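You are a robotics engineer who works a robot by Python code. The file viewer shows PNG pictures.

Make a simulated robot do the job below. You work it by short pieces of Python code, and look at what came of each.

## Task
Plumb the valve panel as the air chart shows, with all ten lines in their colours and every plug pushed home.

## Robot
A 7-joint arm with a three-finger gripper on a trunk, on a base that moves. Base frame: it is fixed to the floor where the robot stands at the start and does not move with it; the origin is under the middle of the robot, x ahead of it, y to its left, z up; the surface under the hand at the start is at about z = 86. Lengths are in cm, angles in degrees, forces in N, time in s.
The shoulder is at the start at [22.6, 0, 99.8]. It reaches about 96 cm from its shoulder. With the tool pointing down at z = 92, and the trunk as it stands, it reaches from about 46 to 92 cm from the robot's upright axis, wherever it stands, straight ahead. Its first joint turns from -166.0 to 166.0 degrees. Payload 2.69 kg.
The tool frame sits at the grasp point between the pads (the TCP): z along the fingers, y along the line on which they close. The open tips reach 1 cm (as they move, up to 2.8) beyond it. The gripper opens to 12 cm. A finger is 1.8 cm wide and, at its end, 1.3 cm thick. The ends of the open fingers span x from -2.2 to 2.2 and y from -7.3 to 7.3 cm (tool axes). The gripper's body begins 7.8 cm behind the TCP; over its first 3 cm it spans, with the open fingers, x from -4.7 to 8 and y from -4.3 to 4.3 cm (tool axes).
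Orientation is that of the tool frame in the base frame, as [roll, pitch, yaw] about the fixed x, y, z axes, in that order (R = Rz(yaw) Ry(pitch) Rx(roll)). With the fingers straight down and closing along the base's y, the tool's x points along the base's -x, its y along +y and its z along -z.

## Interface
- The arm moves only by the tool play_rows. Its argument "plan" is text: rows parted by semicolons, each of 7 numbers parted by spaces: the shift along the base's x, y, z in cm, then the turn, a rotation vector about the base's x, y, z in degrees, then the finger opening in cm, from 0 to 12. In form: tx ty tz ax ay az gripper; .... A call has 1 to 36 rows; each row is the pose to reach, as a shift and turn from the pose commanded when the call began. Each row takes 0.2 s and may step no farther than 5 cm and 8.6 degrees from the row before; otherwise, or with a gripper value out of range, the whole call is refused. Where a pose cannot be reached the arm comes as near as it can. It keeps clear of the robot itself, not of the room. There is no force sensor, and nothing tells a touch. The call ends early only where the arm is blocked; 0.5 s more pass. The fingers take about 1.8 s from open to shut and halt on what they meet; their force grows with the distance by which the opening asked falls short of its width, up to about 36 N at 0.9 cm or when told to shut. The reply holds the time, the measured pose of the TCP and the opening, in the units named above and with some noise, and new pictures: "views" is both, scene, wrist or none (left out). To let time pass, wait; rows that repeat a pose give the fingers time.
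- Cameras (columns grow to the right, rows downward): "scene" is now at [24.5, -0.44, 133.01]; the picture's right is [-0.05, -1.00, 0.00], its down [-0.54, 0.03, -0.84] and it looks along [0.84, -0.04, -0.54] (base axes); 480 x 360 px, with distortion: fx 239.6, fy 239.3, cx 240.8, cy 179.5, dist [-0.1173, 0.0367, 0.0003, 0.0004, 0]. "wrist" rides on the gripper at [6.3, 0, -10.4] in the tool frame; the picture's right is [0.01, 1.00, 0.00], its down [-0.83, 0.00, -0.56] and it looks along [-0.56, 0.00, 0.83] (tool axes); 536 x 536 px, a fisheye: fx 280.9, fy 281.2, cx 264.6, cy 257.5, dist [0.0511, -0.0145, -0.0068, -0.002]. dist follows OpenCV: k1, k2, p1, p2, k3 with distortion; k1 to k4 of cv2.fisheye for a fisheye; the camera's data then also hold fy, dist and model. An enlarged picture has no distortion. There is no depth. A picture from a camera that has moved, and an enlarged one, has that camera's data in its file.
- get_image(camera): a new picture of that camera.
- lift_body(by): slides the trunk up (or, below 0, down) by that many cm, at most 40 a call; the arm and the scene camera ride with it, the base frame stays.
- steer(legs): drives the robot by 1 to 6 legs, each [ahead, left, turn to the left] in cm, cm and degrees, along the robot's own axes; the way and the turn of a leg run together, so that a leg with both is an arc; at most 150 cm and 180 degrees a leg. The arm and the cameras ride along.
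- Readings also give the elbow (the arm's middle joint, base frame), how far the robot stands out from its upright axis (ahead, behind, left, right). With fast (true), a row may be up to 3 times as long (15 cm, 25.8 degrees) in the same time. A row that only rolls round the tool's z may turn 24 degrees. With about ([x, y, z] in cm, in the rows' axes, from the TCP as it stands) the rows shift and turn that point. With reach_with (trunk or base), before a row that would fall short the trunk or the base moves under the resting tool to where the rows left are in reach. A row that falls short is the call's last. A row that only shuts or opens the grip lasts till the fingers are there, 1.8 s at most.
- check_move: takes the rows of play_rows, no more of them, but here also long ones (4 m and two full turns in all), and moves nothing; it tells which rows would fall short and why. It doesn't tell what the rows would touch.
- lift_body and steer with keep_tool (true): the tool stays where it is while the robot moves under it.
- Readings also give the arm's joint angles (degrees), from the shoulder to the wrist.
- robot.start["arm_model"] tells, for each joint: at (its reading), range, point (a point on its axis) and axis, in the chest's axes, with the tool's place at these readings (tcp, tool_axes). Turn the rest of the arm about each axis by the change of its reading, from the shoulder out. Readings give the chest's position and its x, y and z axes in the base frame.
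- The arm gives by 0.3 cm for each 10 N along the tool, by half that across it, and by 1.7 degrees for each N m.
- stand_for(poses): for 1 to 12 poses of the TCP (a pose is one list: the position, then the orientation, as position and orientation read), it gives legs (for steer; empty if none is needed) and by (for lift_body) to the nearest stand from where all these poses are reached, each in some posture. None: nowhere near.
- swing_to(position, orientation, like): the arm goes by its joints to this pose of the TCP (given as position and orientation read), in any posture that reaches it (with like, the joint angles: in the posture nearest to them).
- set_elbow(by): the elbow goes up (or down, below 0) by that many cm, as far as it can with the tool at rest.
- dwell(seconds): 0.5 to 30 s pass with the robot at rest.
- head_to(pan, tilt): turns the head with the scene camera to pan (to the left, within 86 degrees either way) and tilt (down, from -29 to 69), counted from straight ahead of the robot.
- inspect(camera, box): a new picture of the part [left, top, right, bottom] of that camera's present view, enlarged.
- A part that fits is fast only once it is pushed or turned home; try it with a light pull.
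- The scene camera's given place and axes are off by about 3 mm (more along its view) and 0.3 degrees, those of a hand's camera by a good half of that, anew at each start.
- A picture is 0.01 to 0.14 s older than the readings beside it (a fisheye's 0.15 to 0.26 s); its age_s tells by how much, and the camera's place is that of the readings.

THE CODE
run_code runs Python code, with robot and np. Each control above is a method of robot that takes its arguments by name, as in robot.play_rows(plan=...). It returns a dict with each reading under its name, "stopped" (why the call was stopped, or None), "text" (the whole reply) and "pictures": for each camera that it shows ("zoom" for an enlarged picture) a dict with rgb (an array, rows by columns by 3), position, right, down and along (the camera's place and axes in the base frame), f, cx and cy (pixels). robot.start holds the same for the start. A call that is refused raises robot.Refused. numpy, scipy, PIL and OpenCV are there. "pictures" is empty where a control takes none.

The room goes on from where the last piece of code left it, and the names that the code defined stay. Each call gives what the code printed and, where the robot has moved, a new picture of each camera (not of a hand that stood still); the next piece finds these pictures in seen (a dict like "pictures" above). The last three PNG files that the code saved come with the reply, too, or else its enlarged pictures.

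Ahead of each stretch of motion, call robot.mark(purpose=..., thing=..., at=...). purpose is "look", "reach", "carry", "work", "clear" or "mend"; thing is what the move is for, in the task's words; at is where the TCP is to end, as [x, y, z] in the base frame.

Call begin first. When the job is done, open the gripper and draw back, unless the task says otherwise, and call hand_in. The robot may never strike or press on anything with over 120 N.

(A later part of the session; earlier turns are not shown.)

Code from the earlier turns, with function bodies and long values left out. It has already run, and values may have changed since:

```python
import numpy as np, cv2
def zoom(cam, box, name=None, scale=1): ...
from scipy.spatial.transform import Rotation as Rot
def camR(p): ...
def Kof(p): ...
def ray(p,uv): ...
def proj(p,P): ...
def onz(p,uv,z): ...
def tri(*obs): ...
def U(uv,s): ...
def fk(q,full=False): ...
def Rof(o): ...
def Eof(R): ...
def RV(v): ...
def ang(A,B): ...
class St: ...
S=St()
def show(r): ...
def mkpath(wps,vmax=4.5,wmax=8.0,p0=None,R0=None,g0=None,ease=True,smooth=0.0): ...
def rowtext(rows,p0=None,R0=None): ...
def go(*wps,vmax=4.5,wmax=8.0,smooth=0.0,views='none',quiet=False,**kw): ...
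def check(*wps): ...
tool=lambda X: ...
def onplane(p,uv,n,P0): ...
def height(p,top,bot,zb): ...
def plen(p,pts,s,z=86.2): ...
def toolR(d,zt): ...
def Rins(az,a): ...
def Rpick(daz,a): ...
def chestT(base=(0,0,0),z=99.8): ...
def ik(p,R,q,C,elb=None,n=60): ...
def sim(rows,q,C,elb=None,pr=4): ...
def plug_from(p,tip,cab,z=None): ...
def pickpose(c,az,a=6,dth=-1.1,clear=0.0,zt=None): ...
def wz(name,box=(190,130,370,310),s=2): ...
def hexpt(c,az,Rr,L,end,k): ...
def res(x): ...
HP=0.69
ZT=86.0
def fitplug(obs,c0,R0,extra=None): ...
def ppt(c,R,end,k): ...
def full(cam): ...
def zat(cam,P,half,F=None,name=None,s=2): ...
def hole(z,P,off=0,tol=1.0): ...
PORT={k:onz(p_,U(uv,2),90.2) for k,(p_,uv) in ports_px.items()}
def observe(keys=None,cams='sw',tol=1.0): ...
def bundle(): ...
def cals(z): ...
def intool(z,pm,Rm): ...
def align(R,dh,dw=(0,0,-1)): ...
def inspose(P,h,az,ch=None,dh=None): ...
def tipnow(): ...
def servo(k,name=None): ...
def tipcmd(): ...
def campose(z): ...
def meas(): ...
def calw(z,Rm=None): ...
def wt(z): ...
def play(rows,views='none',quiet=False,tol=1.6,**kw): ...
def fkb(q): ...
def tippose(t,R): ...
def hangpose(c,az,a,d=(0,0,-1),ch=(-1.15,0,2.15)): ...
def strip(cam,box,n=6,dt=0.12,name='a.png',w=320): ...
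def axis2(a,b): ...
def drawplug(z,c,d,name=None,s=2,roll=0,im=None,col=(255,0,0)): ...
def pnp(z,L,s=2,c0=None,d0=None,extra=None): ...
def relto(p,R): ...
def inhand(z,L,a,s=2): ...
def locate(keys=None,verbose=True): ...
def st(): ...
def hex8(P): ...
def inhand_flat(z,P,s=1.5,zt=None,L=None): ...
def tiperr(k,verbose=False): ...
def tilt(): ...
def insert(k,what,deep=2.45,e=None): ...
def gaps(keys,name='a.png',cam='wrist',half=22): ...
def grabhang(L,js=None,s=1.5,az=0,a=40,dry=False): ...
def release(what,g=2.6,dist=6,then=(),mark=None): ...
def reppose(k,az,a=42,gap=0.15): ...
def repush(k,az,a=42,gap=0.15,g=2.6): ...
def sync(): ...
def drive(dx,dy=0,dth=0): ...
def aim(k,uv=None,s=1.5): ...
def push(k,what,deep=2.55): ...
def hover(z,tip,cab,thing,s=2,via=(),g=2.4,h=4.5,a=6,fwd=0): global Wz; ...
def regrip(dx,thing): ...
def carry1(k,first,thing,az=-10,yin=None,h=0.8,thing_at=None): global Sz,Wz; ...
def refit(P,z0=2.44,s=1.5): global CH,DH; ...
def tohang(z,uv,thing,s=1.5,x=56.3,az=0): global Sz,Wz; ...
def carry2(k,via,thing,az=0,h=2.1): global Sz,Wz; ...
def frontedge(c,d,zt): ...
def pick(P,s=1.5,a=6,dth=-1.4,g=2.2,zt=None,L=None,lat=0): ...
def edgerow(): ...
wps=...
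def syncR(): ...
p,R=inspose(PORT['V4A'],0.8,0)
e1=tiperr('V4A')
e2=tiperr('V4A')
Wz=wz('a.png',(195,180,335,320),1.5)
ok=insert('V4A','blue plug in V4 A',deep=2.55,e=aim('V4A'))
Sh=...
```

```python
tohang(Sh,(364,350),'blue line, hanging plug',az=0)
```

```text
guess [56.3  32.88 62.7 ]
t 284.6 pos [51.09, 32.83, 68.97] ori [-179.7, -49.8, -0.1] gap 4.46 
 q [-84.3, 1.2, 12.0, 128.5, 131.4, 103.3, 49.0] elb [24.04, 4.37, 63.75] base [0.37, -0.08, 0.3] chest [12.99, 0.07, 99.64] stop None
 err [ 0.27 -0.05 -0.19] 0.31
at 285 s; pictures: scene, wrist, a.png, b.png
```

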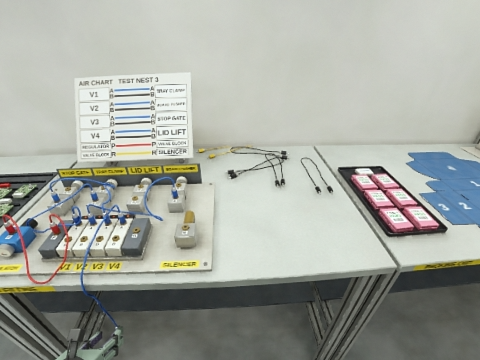

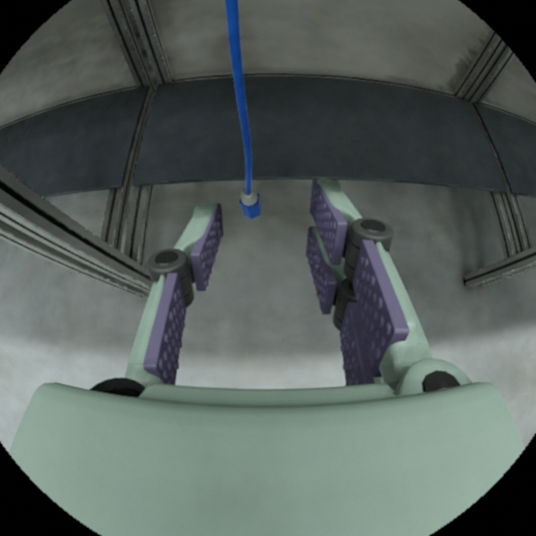

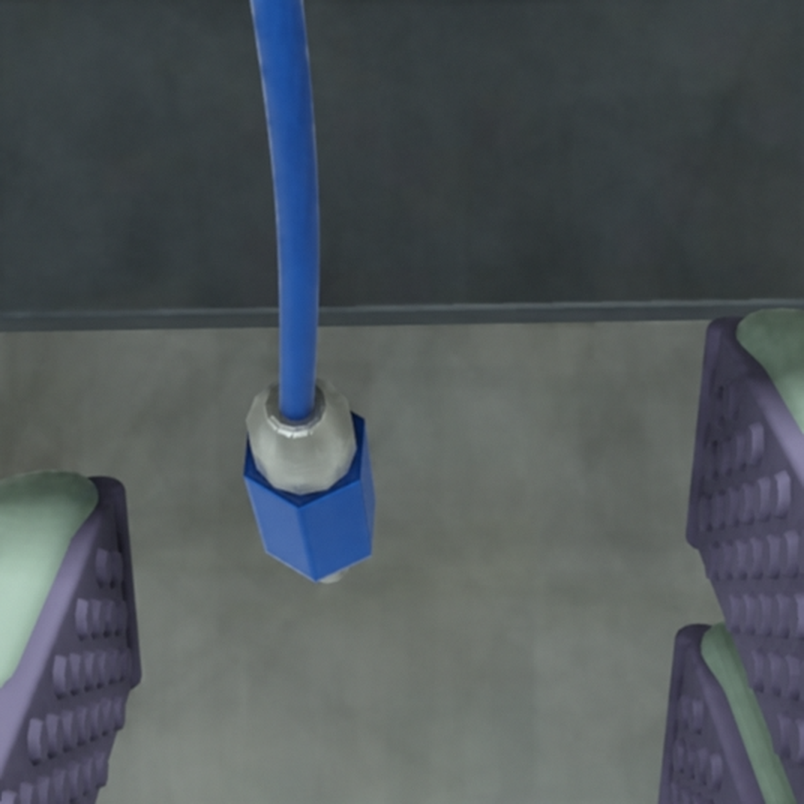

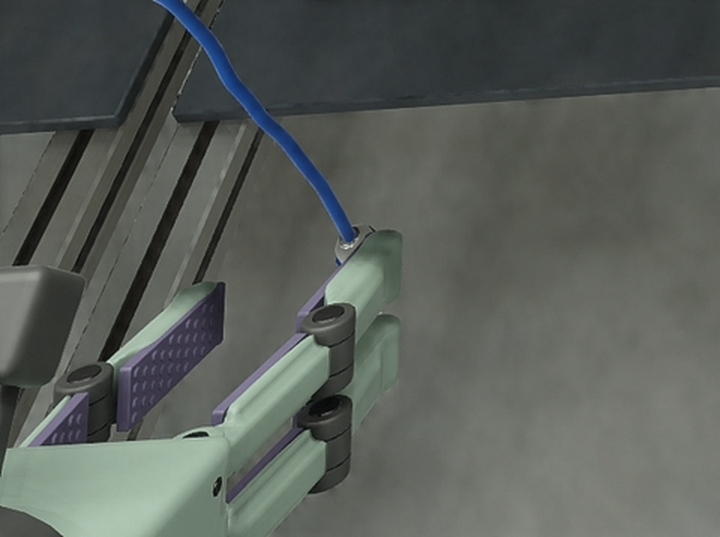

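```python
grabhang(hex8([(244,475),(298,506),(360,479),(364,419),(265,551),(316,581),(371,554),None])+[(-2.15,None,(296,405))],(349,237),az=0)
```

```text
fit [57.43 33.93 60.18] axis [0.009, -0.041, -0.999] res 1.1 sd [0.09 0.01 0.19 0.34 0.49 0.67]
fit [57.36 33.92 60.32] axis [0.013, -0.041, -0.999] res 1.5 sd [0.08 0.01 0.16 0.34 0.44 0.67]
gap 1.39 [-80.1, 1.6, 14.4, 117.0, 134.2, 92.5, 51.7]
at 287 s; pictures: scene, wrist, a.png
```

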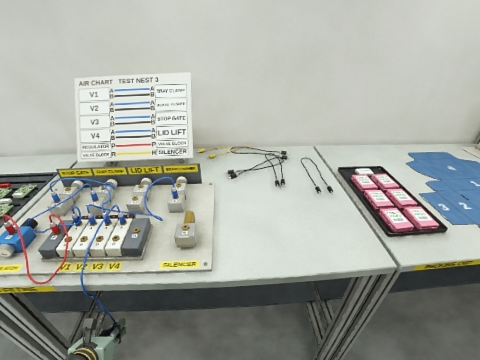

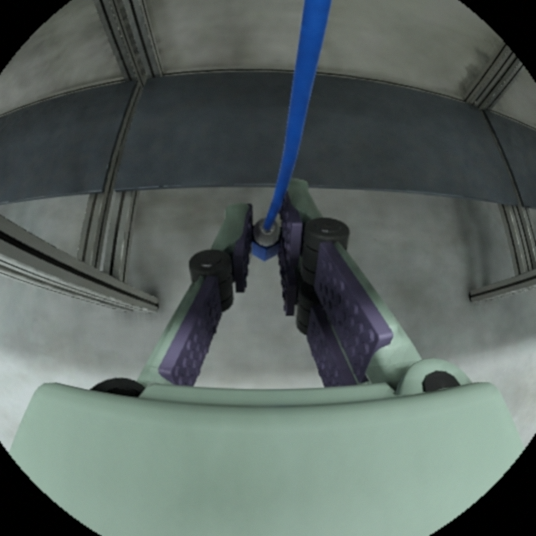

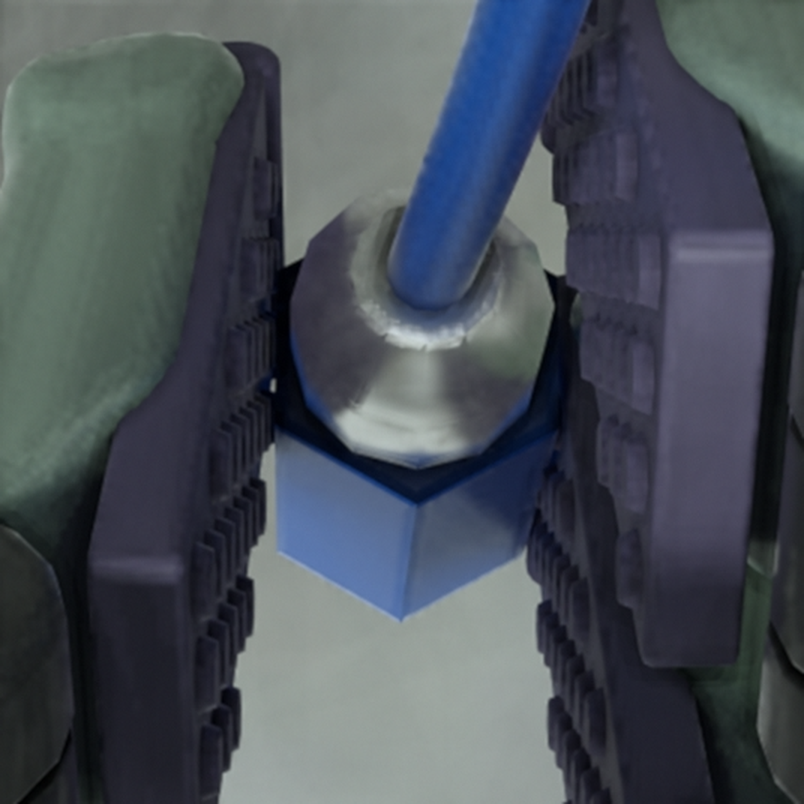

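```python
CH,DH=inhand(Wz,hex8([(275,428),(416,504),(557,432),None,(279,550),(402,622),(525,553),None])+[(-2.15,None,(429,272))],40,1.5)
carry2('LL_A',[(52,34,106),(68,32,122),(85,31,126),(86,31,112)],'blue line, second plug to lid lift A',az=0)
```

```text
fit [-1.3   0.03  2.46] axis [-0.762, -0.032, 0.647] res 1.7 sd [0.04 0.   0.06 0.28 0.19 0.2 ]
a 40.4 finger corner along plug 0.86 tip [-3.12 -0.05  4.01]
t 293.5 pos [79.88, 28.51, 98.05] ori [177.3, -49.7, 2.3] gap 1.39 
 q [-80.8, 78.8, 59.7, 103.4, 108.1, 73.6, -16.9] elb [31.49, 34.73, 94.84] base [0.37, -0.08, 0.3] chest [12.89, 0.01, 99.69] stop None
 err [ 0.07  0.03 -0.28] 0.28
at 293 s; pictures: scene, wrist, a.png, b.png
```

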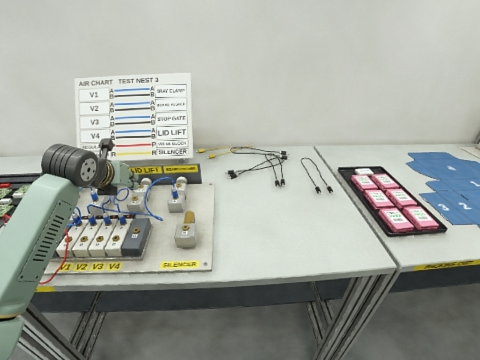

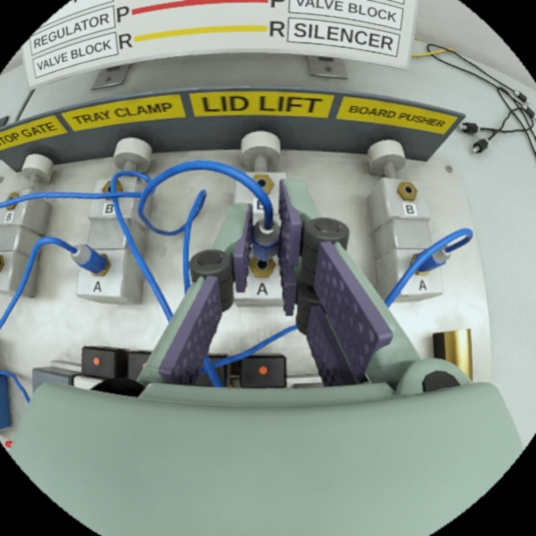

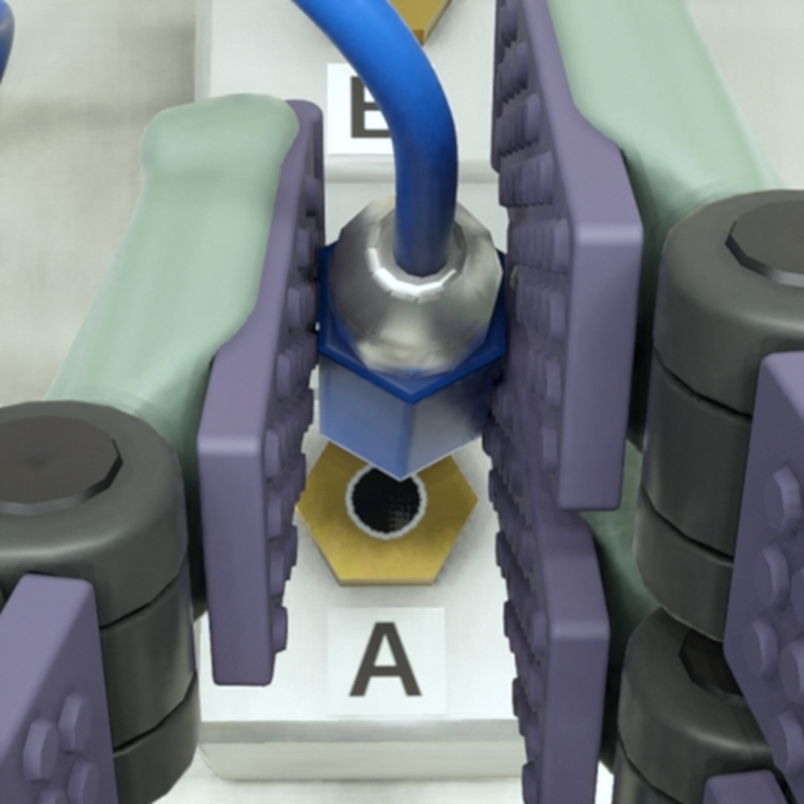

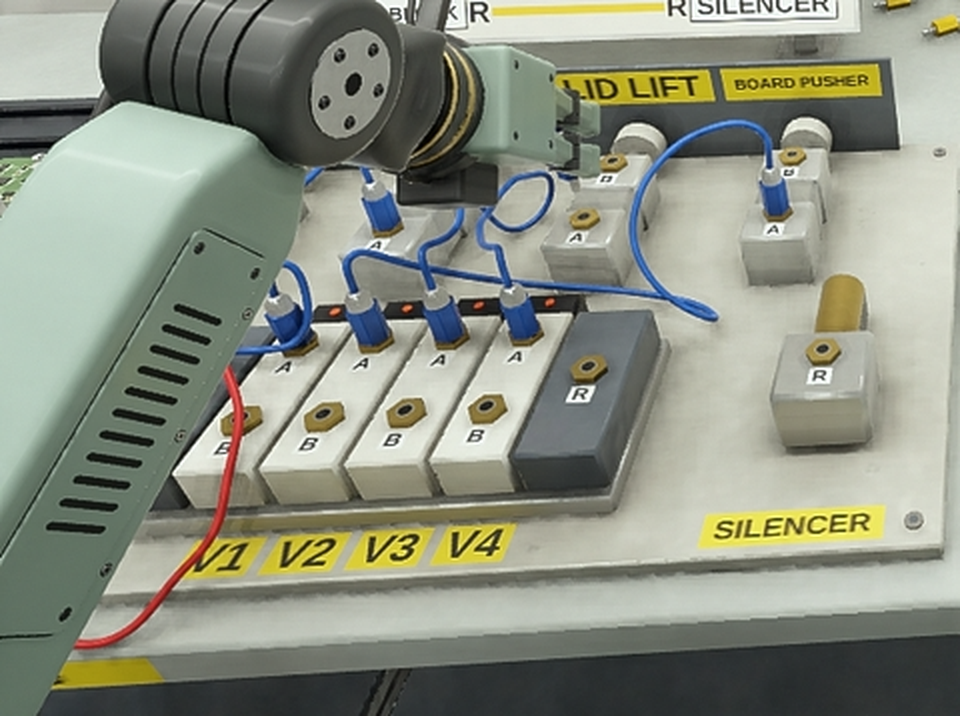

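```python
ok=insert('LL_A','blue plug in lid lift A',deep=2.55,e=aim('LL_A',(386,500)))
L2=zoom('scene',[220,135,345,215],'b.png',2)
```

```text
shift [ 0.1   0.11 -0.  ] {'BP_B': 0.0}
own hole [-0.07  0.01  0.  ]
before [ 0.16 -0.05  1.84]
entering [ 0.07  0.13 -0.18] load 2.7
pushed [ 0.08 -0.05 -1.42] load 14.8 give [-0.06 -0.12  0.84]
pulled [ 0.09 -0.06 -1.41] load -3.6 give [ 0.09 -0.02 -0.34] gap 1.39
HOLDS
at 298 s; pictures: scene, wrist, a.png, b.png
```

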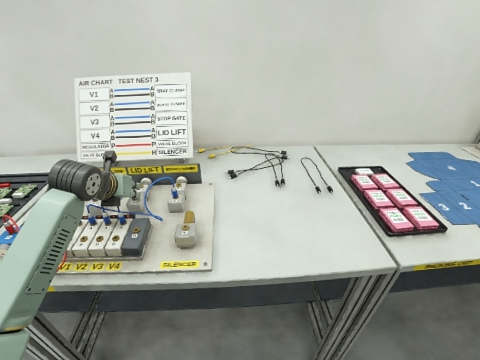

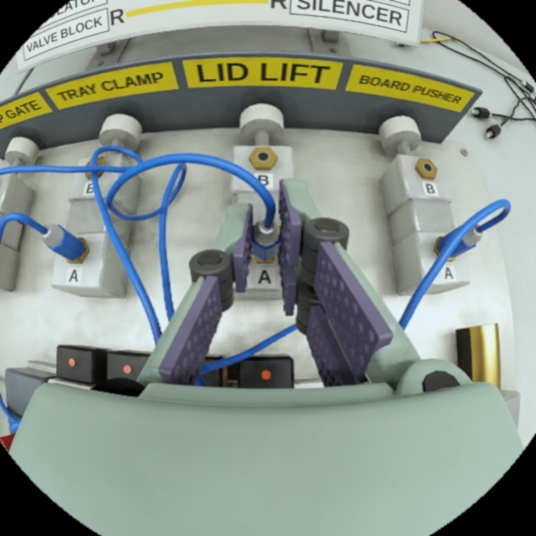

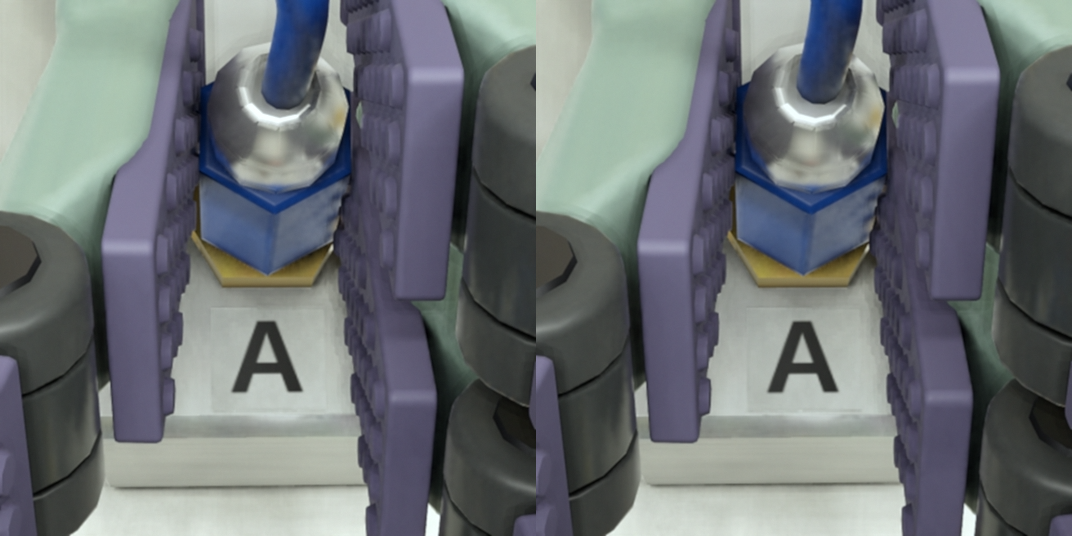

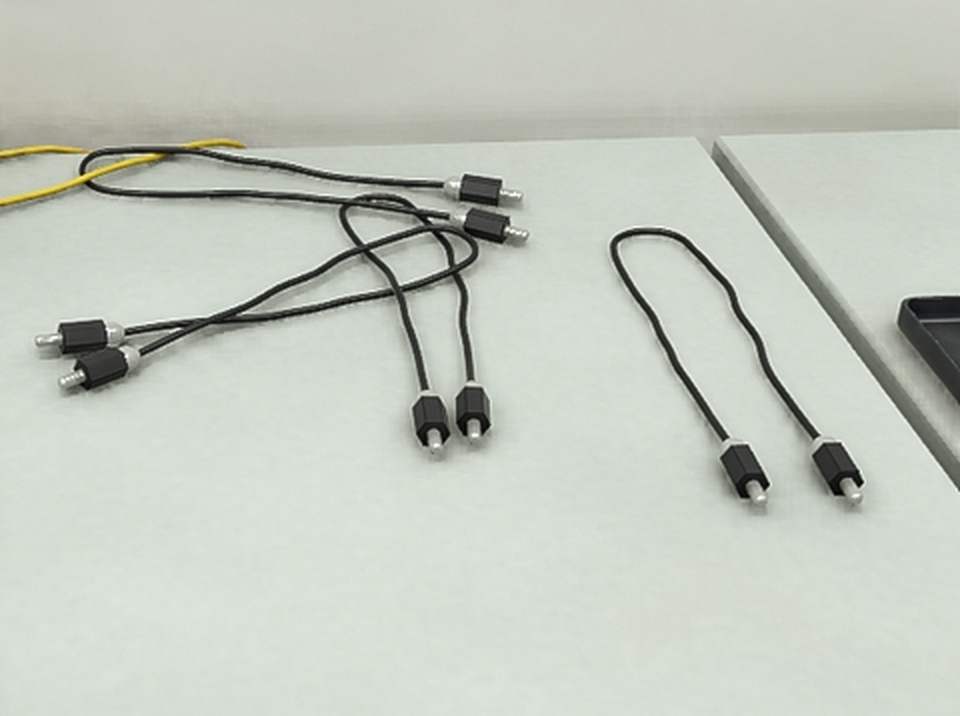

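```python
def drive(dx,dy=0,dth=0):
    p0=(meas()[0]+np.array(S.r['position']))/2; R0=meas()[1]; off=p0-S.p; r=robot.steer(legs=[[dx,dy,dth]]); S.r=r
    p1=(meas()[0]+np.array(r['position']))/2
    S.p=p1-0.4*off; syncR()
    print('chest',r['chest position'],'heading',np.degrees(np.arctan2(r['chest axes'][0][1],r['chest axes'][0][0])).round(2),'stop',r['stopped'],'pos',r['position'],'elbow',r['elbow']); return r
release('blue plug in lid lift A',dist=7)
hover(cals(L2),(760,502),(729,441),'black line, first plug',via=[((72,14,110),Rins(-5,62),2.3)],g=2.3,fwd=8)
```

```text
plug [ 88.39 -28.95  86.69] 178.5 4.62
t 303.4 pos [82.0, -29.09, 97.83] ori [-179.5, 6.1, -1.2] gap 2.42 
 q [10.7, 107.3, 87.0, 28.8, 80.2, 111.6, -40.5] elb [56.04, -9.58, 110.27] base [0.37, -0.07, 0.3] chest [12.97, -0.02, 99.71] stop None
 err [-0.07 -0.1  -0.11] 0.55
chest [20.79, 0.06, 99.71] heading 0.31 stop None pos [90.01, -28.94, 97.88] elbow [64.19, -9.65, 110.71]
at 306 s; pictures: scene, wrist, a.png
```

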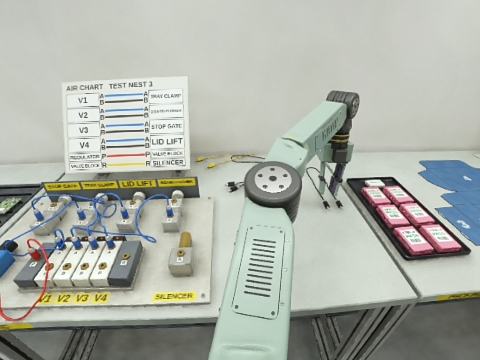

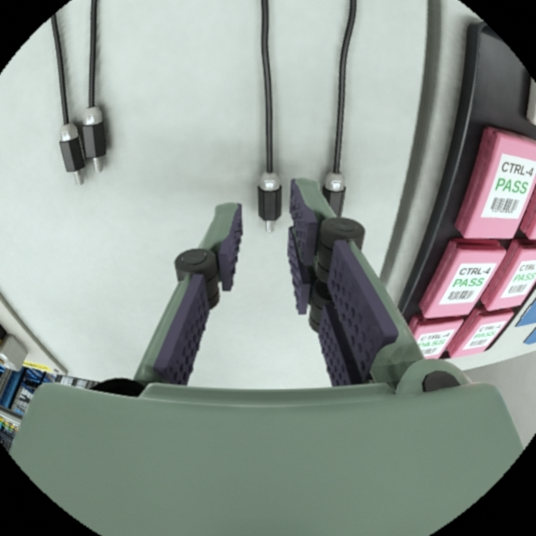

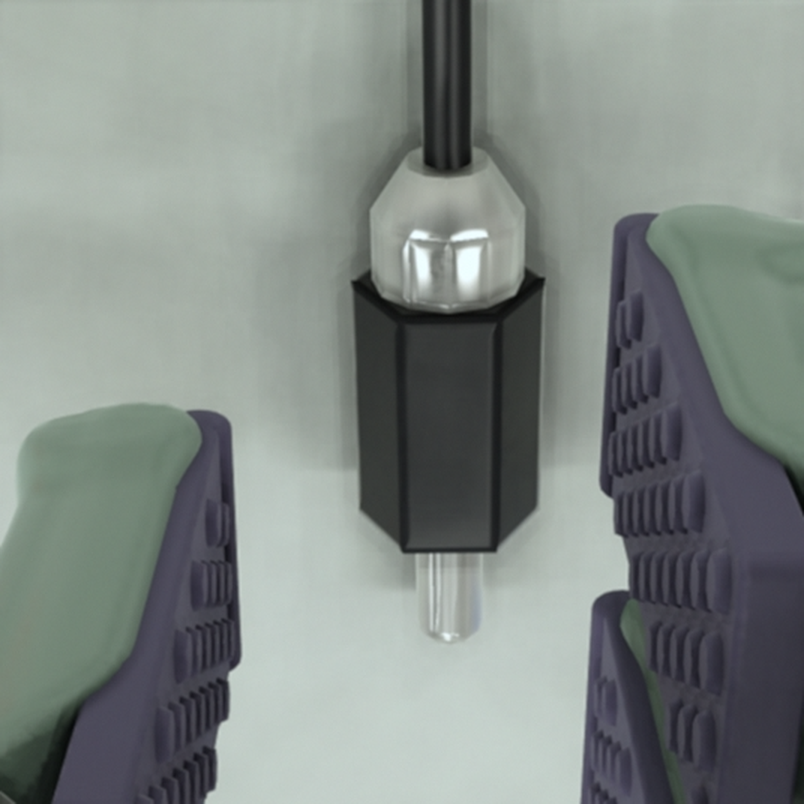

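```python
def pick(P,s=1.5,a=6,dth=-1.35,g=2.2,zt=None,L=None,lat=0,close=True):
    zt=ZT if zt is None else zt
    d0=(np.cos(np.radians(S.az)),np.sin(np.radians(S.az)),0)
    c,d=pnp(calw(Wz),L or hex8(P),s,d0=d0,extra=lambda c,R:[(c[2]-zt-HP)/0.02,R[2,2]/0.01]); d[2]=0; d/=np.linalg.norm(d)
    az=np.degrees(np.arctan2(d[1],d[0])); p,R=pickpose(c,az,a=a,dth=dth,clear=-0.2,zt=zt)
    pm,Rm=meas(); off=S.p-pm; print('off',off); p[:2]+=0.7*off[:2]; p=p+R[:,1]*lat
    play(mkpath([(p+[0,0,2.0],R,g)],3.0,6,ease=False)+[(p+[0,0,h],R,g) for h in (1.0,0.4,0.0)],quiet=True)
    row=edgerow(); print('row',row,'give',meas()[0]-S.p,'z',meas()[0][2].round(2))
    if not 597<row<634:
        dx=(row-614)/125
        if abs(dx)>0.6: globals()['Wz']=wz('a.png',(215,190,315,290),1.5); return
        play([(p+[0,0,0.45],R,g),(p+d*dx+[0,0,0.4],R,g),(p+d*dx,R,g)],quiet=True); print('row',edgerow())
    if close: r=go((None,None,0),quiet=True); print('gap',r['finger_gap'],edgerow())
    globals()['Wz']=wz('a.png',(215,190,315,290),1.5)
pick([(352,281),(400,316),(498,316),(545,279),(360,508),(403,553),(496,552),(539,506)])
```

```text
fit [ 88.52 -29.34  86.67] axis [-1.0, 0.006, -0.01] res 1.9 sd [0.01 0.01 0.02 0.56 0.33 0.21]
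off [-0.05  0.07 -0.02]
row 609.75 give [ 0.08 -0.11  0.36] z 89.09
gap 1.57 621.75
at 308 s; pictures: scene, wrist, a.png
```

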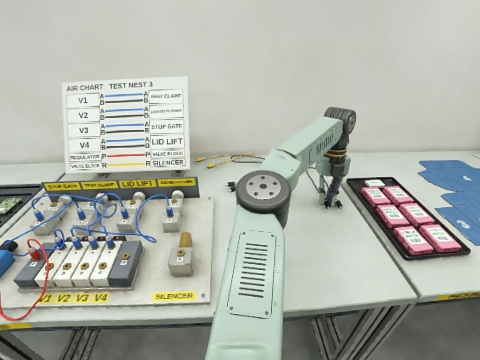

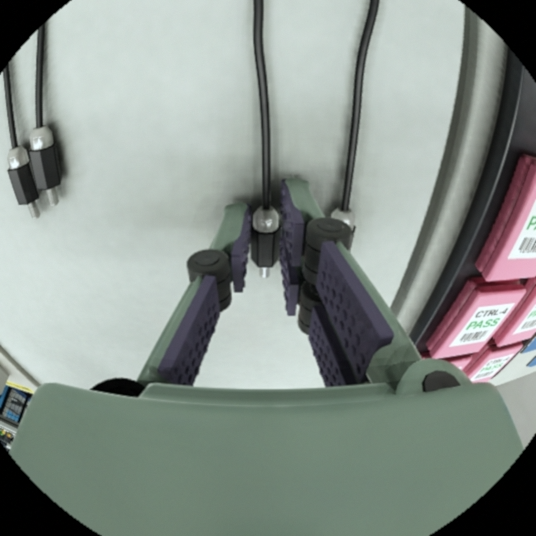

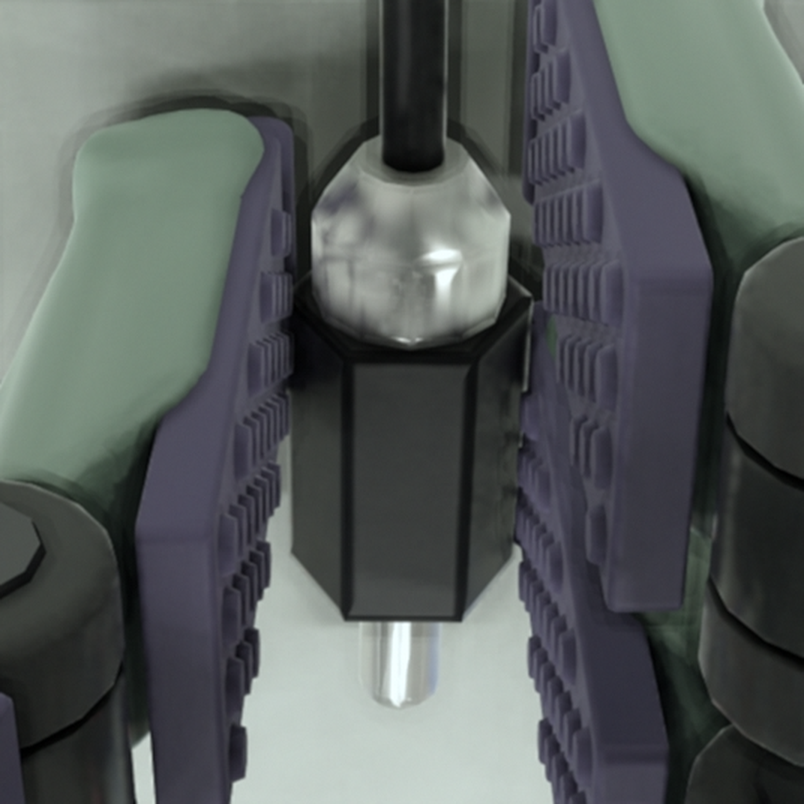

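```python
refit([(291,298),(347,358),(472,358),(531,298),(291,552),(345,621),(461,621),(513,552)])
robot.mark(purpose='carry',thing='black line, first plug to V1 B',at=[62.5,40.5,93.7])
r=go((S.p+[-2,0,6],None,0),((82,-22,112),Rins(-20,62),0),smooth=1,vmax=3.8,quiet=True)
drive(-8.2)
def swingoff(first=(),y=30,low=(51,30,101),az=-22):
    A=list(first)+[((62,6,132),Rins(-40,30),0),((50,22,132),Rins(-30,14),0),((45,y+2,125),Rins(-25,8),0),((45,y+2,110),Rins(-25,8),0),(low,Rins(az,7),0)]
    r=robot.check_move(plan=rowtext(mkpath(A,12,22)[:36]))
    if 'every row' not in r['text']: print(r['text']); return
    go(*A,smooth=1.3,vmax=3.5)
swingoff([((70,-10,124),Rins(-35,45),0)],y=31,low=(51,31,101))
```

```text
fit [-1.37  0.02  2.44] axis [-0.993, -0.017, 0.115] res 4.7 sd [0.01 0.   0.   0.4  0.2  0.19]
chest [12.7, 0.02, 99.73] heading 0.31 stop None pos [73.69, -22.03, 111.94] elbow [52.79, 11.73, 116.15]
t 317.9 pos [50.96, 30.9, 101.04] ori [180.0, -82.7, -22.0] gap 1.57 
 q [-87.3, 34.8, 7.9, 123.3, 78.9, 97.6, 22.7] elb [23.99, 23.24, 71.81] base [0.55, -0.11, 0.3] chest [12.67, 0.02, 99.7] stop None
 err [-0.04 -0.1   0.04] 0.3
at 318 s; pictures: scene, wrist
```

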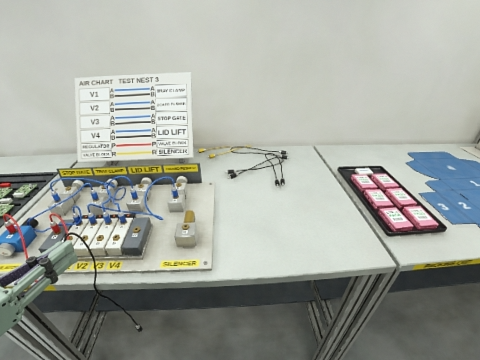

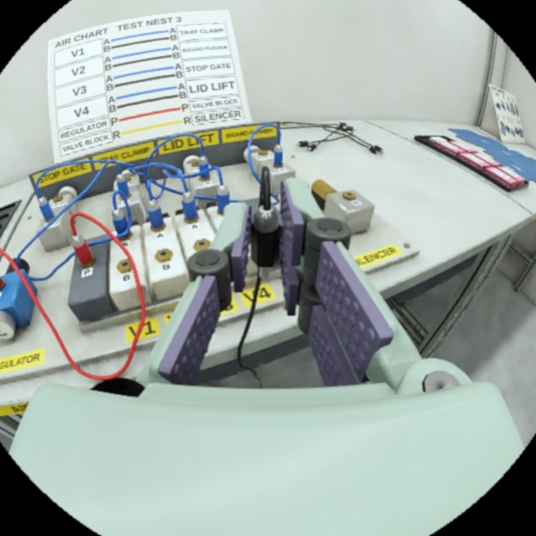

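```python
p,R=inspose(PORT['V1B'],0.8,-14)
r=go((p+[-3,-8,1.8],R,0),(p+[-0.5,-4.5,0.3],R,0),(p,R,0),smooth=0.8,vmax=2.4)
Wz=wz('a.png',(195,180,335,320),1.5); Sz=zat('scene',PORT['V1B']-[1,0,0],50,None,'b.png',1.5)
```

```text
t 322.7 pos [62.59, 40.61, 96.13] ori [173.2, -83.1, -7.0] gap 1.57 
 q [-79.3, 37.2, 12.7, 105.2, 94.6, 85.4, 36.4] elb [27.57, 24.03, 73.34] base [0.55, -0.11, 0.3] chest [12.67, 0.01, 99.69] stop None
 err [-0.1  -0.06  0.04] 0.38
at 323 s; pictures: scene, wrist, a.png, b.png
```

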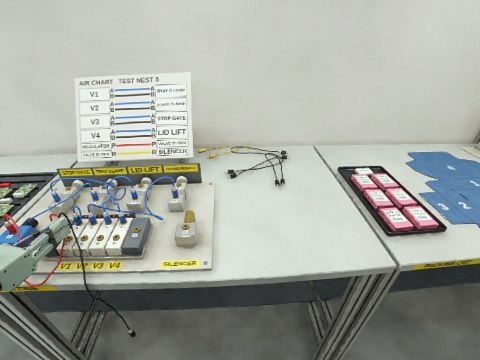

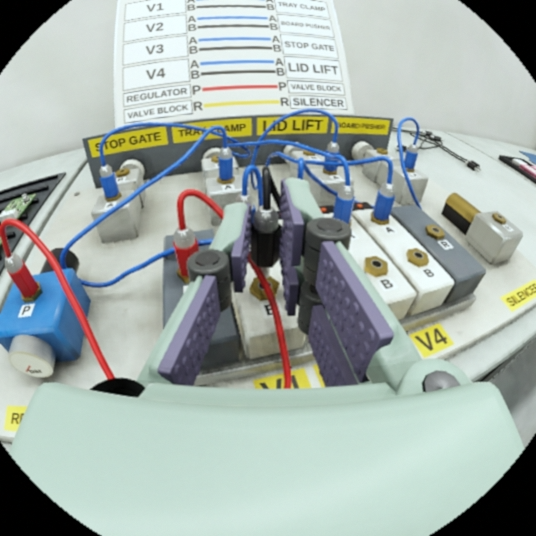

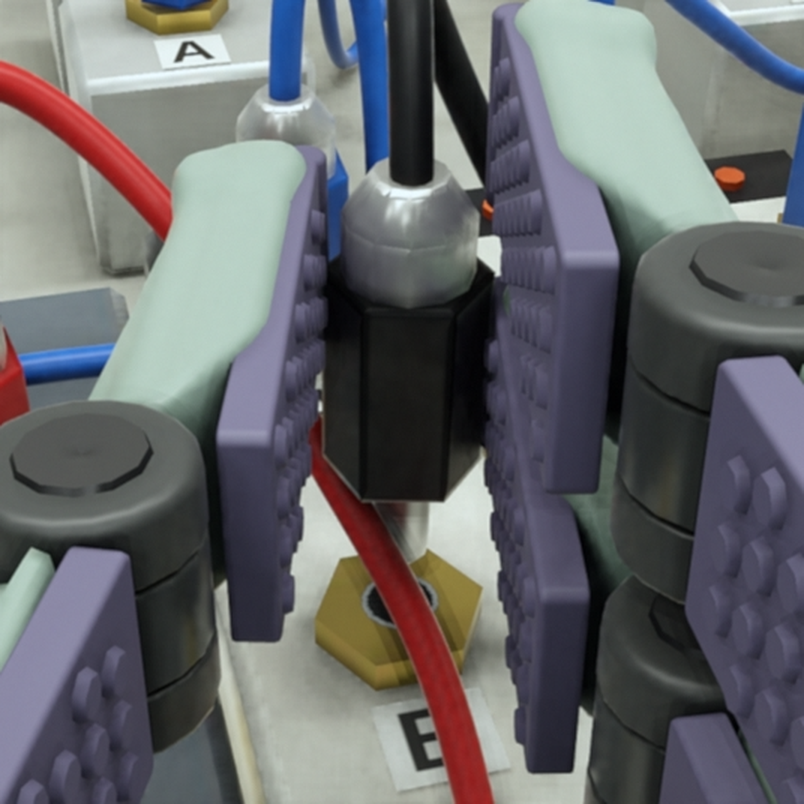

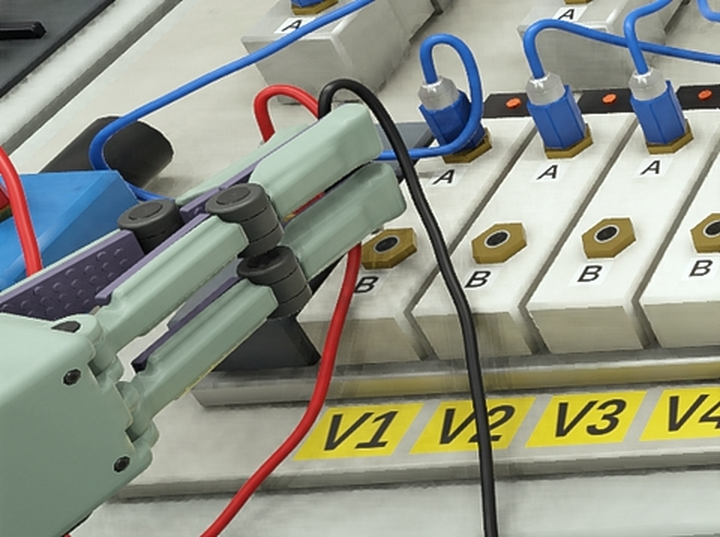

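```python
robot.mark(purpose='work',thing='red cable, push it clear of V1 B',at=(p+[-2.5,4,-0.3]).round(1).tolist())
r=go((p+[-0.3,0.4,-0.35],R,0),(p+[-2.5,4.0,-0.35],R,0),(p+[-0.3,0.5,0],R,0),(p,R,0),vmax=1.3)
Wz=wz('a.png',(195,180,335,320),1.5)
```

```text
t 325.4 pos [62.59, 40.59, 96.15] ori [173.2, -83.1, -7.0] gap 1.57 
 q [-79.5, 37.2, 12.9, 105.3, 94.7, 85.3, 36.3] elb [27.66, 23.85, 73.29] base [0.55, -0.11, 0.3] chest [12.67, 0.02, 99.69] stop None
 err [-0.1  -0.08  0.06] 0.38
at 325 s; pictures: scene, wrist, a.png
```

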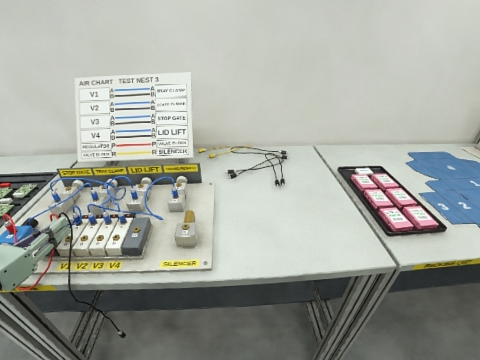

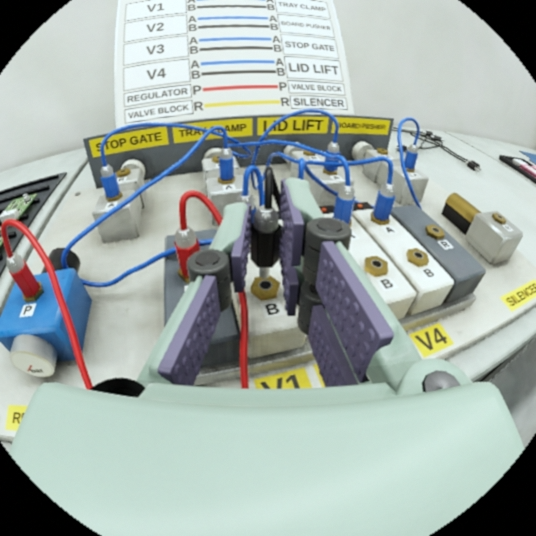

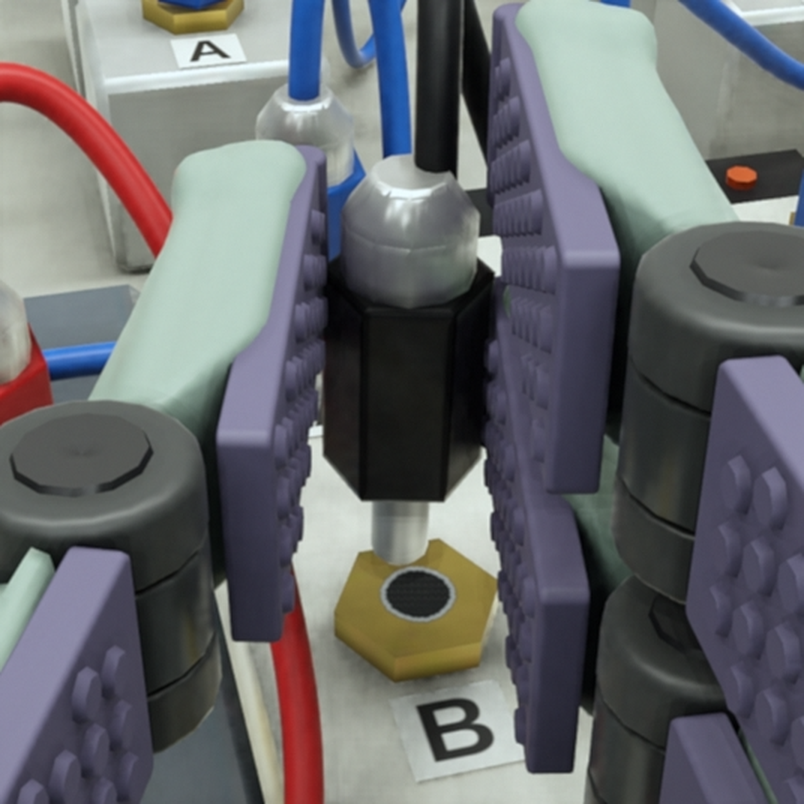

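```python
S.r=robot.dwell(seconds=0.5)
ok=insert('V1B','black plug in V1 B',deep=2.6,e=aim('V1B'))
if ok and S.depth>1.22:
    release('black plug in V1 B',g=2.3,dist=6)
    Sh=zoom('scene',[50,270,170,360],'b.png',1.5)
```

```text
shift [ 0.    0.08 -0.05] {'V1B': 0.01, 'V3B': 0.01, 'V4B': 0.01, 'R': 0.01}
own hole [-0.01  0.01  0.  ]
before [-0.04  0.03  0.88]
entering [ 0.03 -0.04 -0.34] load 5.8
pushed [-0.02 -0.01 -1.25] load 21.0 give [-0.23 -0.1   1.26]
pulled [ 0.03 -0.09 -1.33] load -5.8 give [-0.07 -0.01 -0.24] gap 1.57
HOLDS
at 336 s; pictures: scene, wrist, a.png, b.png
```

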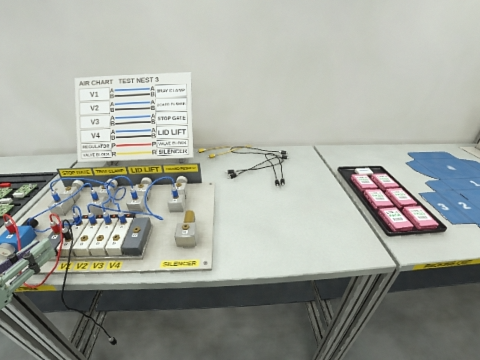

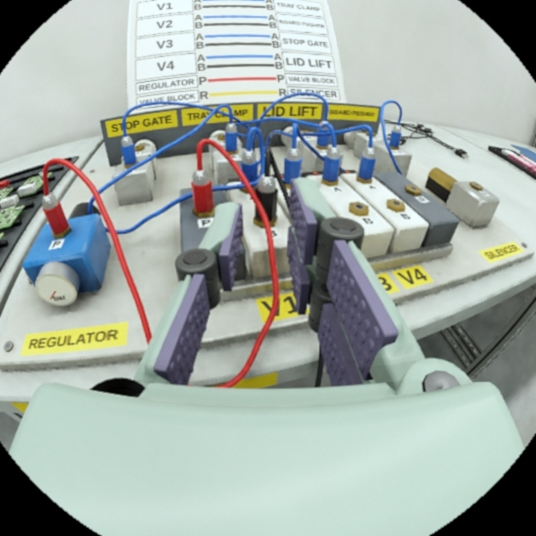

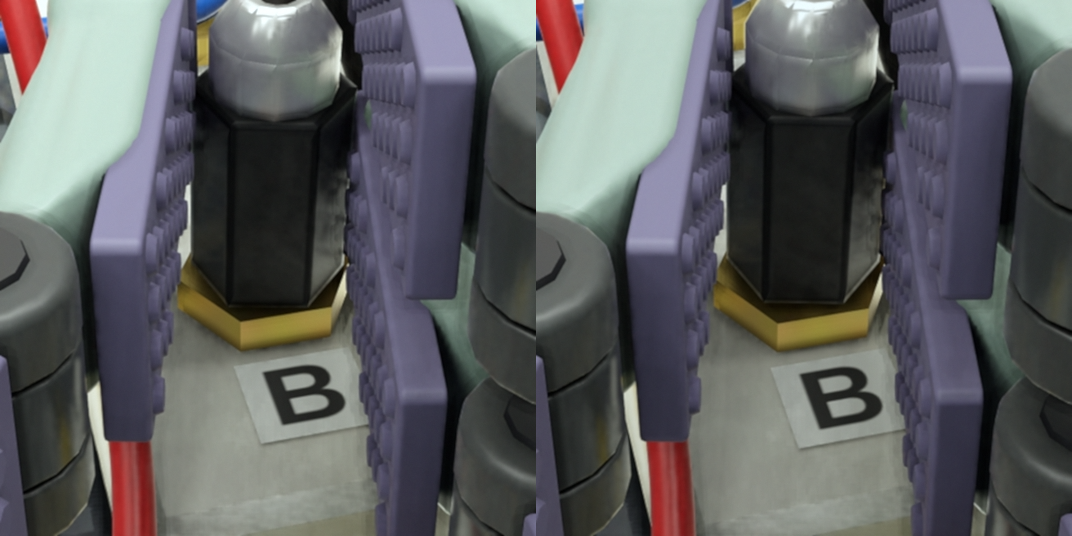

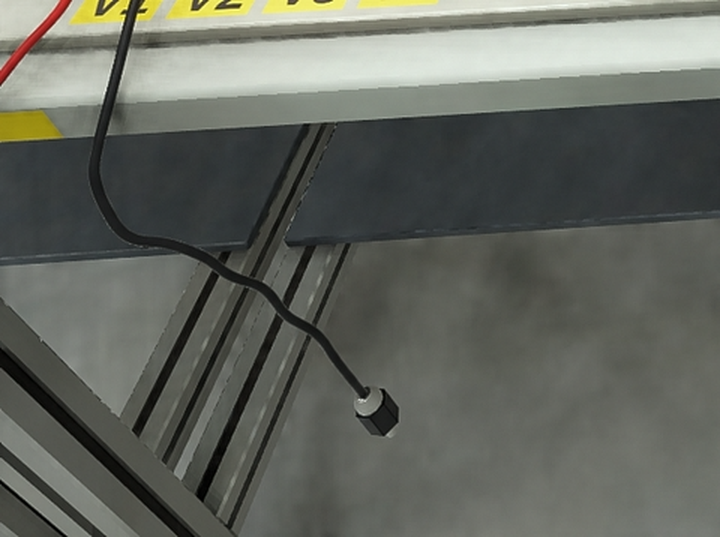

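```python
import inspect as _insp
print(S.p, S.g)
print(S.r['text'][:1500])
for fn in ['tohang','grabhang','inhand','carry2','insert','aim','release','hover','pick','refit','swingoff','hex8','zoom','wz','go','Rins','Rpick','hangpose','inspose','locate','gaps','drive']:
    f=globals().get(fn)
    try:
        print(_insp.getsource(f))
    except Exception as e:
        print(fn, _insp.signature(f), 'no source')
Sh2=zoom('scene',[60,270,180,360],'b.png',1.5)
```

```text
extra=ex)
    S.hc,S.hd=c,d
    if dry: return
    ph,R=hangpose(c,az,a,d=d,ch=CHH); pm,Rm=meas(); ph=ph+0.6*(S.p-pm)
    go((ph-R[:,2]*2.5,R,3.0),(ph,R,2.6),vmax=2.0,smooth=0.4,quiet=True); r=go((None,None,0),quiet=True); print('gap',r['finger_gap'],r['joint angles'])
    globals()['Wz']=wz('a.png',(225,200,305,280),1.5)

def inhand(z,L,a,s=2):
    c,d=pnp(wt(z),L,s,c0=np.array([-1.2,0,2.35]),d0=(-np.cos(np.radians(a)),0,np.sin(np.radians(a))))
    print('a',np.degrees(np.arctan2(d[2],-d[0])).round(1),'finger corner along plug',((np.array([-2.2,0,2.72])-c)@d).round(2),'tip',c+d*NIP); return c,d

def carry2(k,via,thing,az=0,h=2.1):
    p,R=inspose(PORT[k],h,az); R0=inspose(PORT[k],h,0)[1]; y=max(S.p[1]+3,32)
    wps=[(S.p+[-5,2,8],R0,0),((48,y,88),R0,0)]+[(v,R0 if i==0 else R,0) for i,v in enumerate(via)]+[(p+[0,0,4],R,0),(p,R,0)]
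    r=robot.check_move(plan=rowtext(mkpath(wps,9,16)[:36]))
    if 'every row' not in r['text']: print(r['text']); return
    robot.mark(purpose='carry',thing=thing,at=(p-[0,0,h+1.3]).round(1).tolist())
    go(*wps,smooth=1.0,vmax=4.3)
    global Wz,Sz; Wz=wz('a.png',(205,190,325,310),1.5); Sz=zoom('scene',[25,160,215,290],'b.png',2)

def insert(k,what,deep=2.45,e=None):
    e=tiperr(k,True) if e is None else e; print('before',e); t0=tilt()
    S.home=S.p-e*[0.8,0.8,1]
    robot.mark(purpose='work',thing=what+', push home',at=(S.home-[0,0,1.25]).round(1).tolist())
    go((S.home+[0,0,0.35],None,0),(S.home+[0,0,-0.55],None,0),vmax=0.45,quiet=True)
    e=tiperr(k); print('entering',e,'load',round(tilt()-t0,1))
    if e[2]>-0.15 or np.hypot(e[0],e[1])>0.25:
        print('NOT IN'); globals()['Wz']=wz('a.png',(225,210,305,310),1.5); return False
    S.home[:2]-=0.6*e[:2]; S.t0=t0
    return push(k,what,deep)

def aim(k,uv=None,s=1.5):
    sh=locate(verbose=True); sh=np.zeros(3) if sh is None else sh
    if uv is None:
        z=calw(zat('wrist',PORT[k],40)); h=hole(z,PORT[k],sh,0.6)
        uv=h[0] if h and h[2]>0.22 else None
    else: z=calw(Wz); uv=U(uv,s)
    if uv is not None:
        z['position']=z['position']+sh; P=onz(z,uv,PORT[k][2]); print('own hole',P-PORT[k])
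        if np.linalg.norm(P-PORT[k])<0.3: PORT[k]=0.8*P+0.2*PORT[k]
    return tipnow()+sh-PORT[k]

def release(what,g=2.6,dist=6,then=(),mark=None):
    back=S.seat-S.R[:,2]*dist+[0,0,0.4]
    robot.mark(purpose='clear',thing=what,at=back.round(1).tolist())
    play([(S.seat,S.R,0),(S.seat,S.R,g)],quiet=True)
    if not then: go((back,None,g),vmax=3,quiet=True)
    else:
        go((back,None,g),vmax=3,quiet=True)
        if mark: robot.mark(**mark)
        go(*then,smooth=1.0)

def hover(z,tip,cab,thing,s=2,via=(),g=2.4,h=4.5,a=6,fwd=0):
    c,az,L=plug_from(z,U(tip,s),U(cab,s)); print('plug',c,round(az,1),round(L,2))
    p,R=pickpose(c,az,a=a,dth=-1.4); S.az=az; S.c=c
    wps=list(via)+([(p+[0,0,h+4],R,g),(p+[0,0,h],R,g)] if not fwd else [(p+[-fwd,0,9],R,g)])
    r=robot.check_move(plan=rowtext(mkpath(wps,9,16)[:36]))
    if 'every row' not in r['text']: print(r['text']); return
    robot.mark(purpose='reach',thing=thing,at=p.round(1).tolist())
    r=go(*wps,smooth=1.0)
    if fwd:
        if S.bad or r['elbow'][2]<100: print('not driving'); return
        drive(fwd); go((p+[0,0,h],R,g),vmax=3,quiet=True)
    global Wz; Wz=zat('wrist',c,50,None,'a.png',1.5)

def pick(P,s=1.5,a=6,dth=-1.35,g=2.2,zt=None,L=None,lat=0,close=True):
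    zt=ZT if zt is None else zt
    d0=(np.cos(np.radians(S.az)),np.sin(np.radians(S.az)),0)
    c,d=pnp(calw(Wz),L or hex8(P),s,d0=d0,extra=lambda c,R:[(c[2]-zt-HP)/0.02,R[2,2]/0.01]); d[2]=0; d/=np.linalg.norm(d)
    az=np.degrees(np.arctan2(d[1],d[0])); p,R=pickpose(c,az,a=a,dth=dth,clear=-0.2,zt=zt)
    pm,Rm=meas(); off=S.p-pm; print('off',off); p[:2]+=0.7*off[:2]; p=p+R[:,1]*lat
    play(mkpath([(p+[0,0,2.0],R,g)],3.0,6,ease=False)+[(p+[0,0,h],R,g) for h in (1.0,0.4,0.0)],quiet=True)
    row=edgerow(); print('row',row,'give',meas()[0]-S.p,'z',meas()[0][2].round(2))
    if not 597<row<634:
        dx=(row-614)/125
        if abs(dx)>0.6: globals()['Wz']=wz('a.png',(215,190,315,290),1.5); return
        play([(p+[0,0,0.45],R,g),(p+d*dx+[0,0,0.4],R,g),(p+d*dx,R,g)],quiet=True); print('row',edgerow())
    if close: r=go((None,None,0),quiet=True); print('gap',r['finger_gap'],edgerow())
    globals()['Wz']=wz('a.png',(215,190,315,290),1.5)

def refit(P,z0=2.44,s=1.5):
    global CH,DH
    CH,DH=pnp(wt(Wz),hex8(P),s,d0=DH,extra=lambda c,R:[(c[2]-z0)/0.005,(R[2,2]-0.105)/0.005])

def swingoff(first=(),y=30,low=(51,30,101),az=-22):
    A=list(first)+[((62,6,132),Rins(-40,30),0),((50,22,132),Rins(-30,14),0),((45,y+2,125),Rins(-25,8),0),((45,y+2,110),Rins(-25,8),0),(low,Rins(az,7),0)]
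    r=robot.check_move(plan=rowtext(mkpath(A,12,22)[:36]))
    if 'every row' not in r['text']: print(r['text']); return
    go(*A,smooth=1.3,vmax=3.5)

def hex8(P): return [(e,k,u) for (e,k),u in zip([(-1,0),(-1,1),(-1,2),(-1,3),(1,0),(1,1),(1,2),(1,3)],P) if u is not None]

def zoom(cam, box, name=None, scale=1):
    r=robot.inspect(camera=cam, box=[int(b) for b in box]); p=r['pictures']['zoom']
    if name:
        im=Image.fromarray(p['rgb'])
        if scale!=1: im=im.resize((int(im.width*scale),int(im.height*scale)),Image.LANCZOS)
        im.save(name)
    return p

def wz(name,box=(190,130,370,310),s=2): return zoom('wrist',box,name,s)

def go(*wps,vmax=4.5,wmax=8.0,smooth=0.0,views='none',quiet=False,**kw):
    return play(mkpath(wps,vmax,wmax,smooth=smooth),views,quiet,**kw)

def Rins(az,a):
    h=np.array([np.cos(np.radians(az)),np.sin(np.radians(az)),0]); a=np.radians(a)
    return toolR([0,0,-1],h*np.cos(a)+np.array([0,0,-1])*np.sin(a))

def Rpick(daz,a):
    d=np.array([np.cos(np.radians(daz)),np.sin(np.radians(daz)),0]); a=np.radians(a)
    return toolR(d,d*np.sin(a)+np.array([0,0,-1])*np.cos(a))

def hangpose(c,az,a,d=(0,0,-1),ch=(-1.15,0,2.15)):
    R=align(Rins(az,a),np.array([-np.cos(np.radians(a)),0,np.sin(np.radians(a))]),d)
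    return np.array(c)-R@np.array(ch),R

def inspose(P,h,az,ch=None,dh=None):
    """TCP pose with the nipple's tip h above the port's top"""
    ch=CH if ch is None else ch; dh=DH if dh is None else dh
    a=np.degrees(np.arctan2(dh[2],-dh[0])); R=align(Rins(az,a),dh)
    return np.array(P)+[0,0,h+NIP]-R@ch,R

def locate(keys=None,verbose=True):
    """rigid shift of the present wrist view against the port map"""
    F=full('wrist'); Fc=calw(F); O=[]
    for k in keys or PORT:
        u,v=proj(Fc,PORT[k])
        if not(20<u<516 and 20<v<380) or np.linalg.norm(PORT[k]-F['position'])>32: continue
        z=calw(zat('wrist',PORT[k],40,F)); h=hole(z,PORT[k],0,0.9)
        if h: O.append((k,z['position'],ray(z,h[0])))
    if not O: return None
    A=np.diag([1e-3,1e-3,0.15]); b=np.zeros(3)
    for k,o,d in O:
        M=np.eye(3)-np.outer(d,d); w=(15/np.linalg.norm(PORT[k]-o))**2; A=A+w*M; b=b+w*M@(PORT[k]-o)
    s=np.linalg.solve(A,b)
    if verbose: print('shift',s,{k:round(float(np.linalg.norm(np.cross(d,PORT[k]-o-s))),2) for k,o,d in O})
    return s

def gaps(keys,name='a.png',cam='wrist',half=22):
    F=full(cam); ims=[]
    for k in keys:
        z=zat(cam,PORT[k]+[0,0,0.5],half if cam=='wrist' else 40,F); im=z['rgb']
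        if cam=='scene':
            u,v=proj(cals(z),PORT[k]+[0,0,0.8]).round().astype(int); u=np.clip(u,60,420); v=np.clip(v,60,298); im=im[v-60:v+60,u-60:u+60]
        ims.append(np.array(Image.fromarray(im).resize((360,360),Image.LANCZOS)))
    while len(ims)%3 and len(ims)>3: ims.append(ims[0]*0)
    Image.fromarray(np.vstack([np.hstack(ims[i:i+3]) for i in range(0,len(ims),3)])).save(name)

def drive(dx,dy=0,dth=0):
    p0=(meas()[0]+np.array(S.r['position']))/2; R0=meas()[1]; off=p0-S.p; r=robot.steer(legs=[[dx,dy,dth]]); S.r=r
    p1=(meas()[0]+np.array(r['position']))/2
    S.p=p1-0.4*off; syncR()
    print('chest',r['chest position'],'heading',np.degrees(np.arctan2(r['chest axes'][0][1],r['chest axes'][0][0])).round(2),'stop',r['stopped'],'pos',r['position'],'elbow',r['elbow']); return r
at 336 s; pictures: b.png
```

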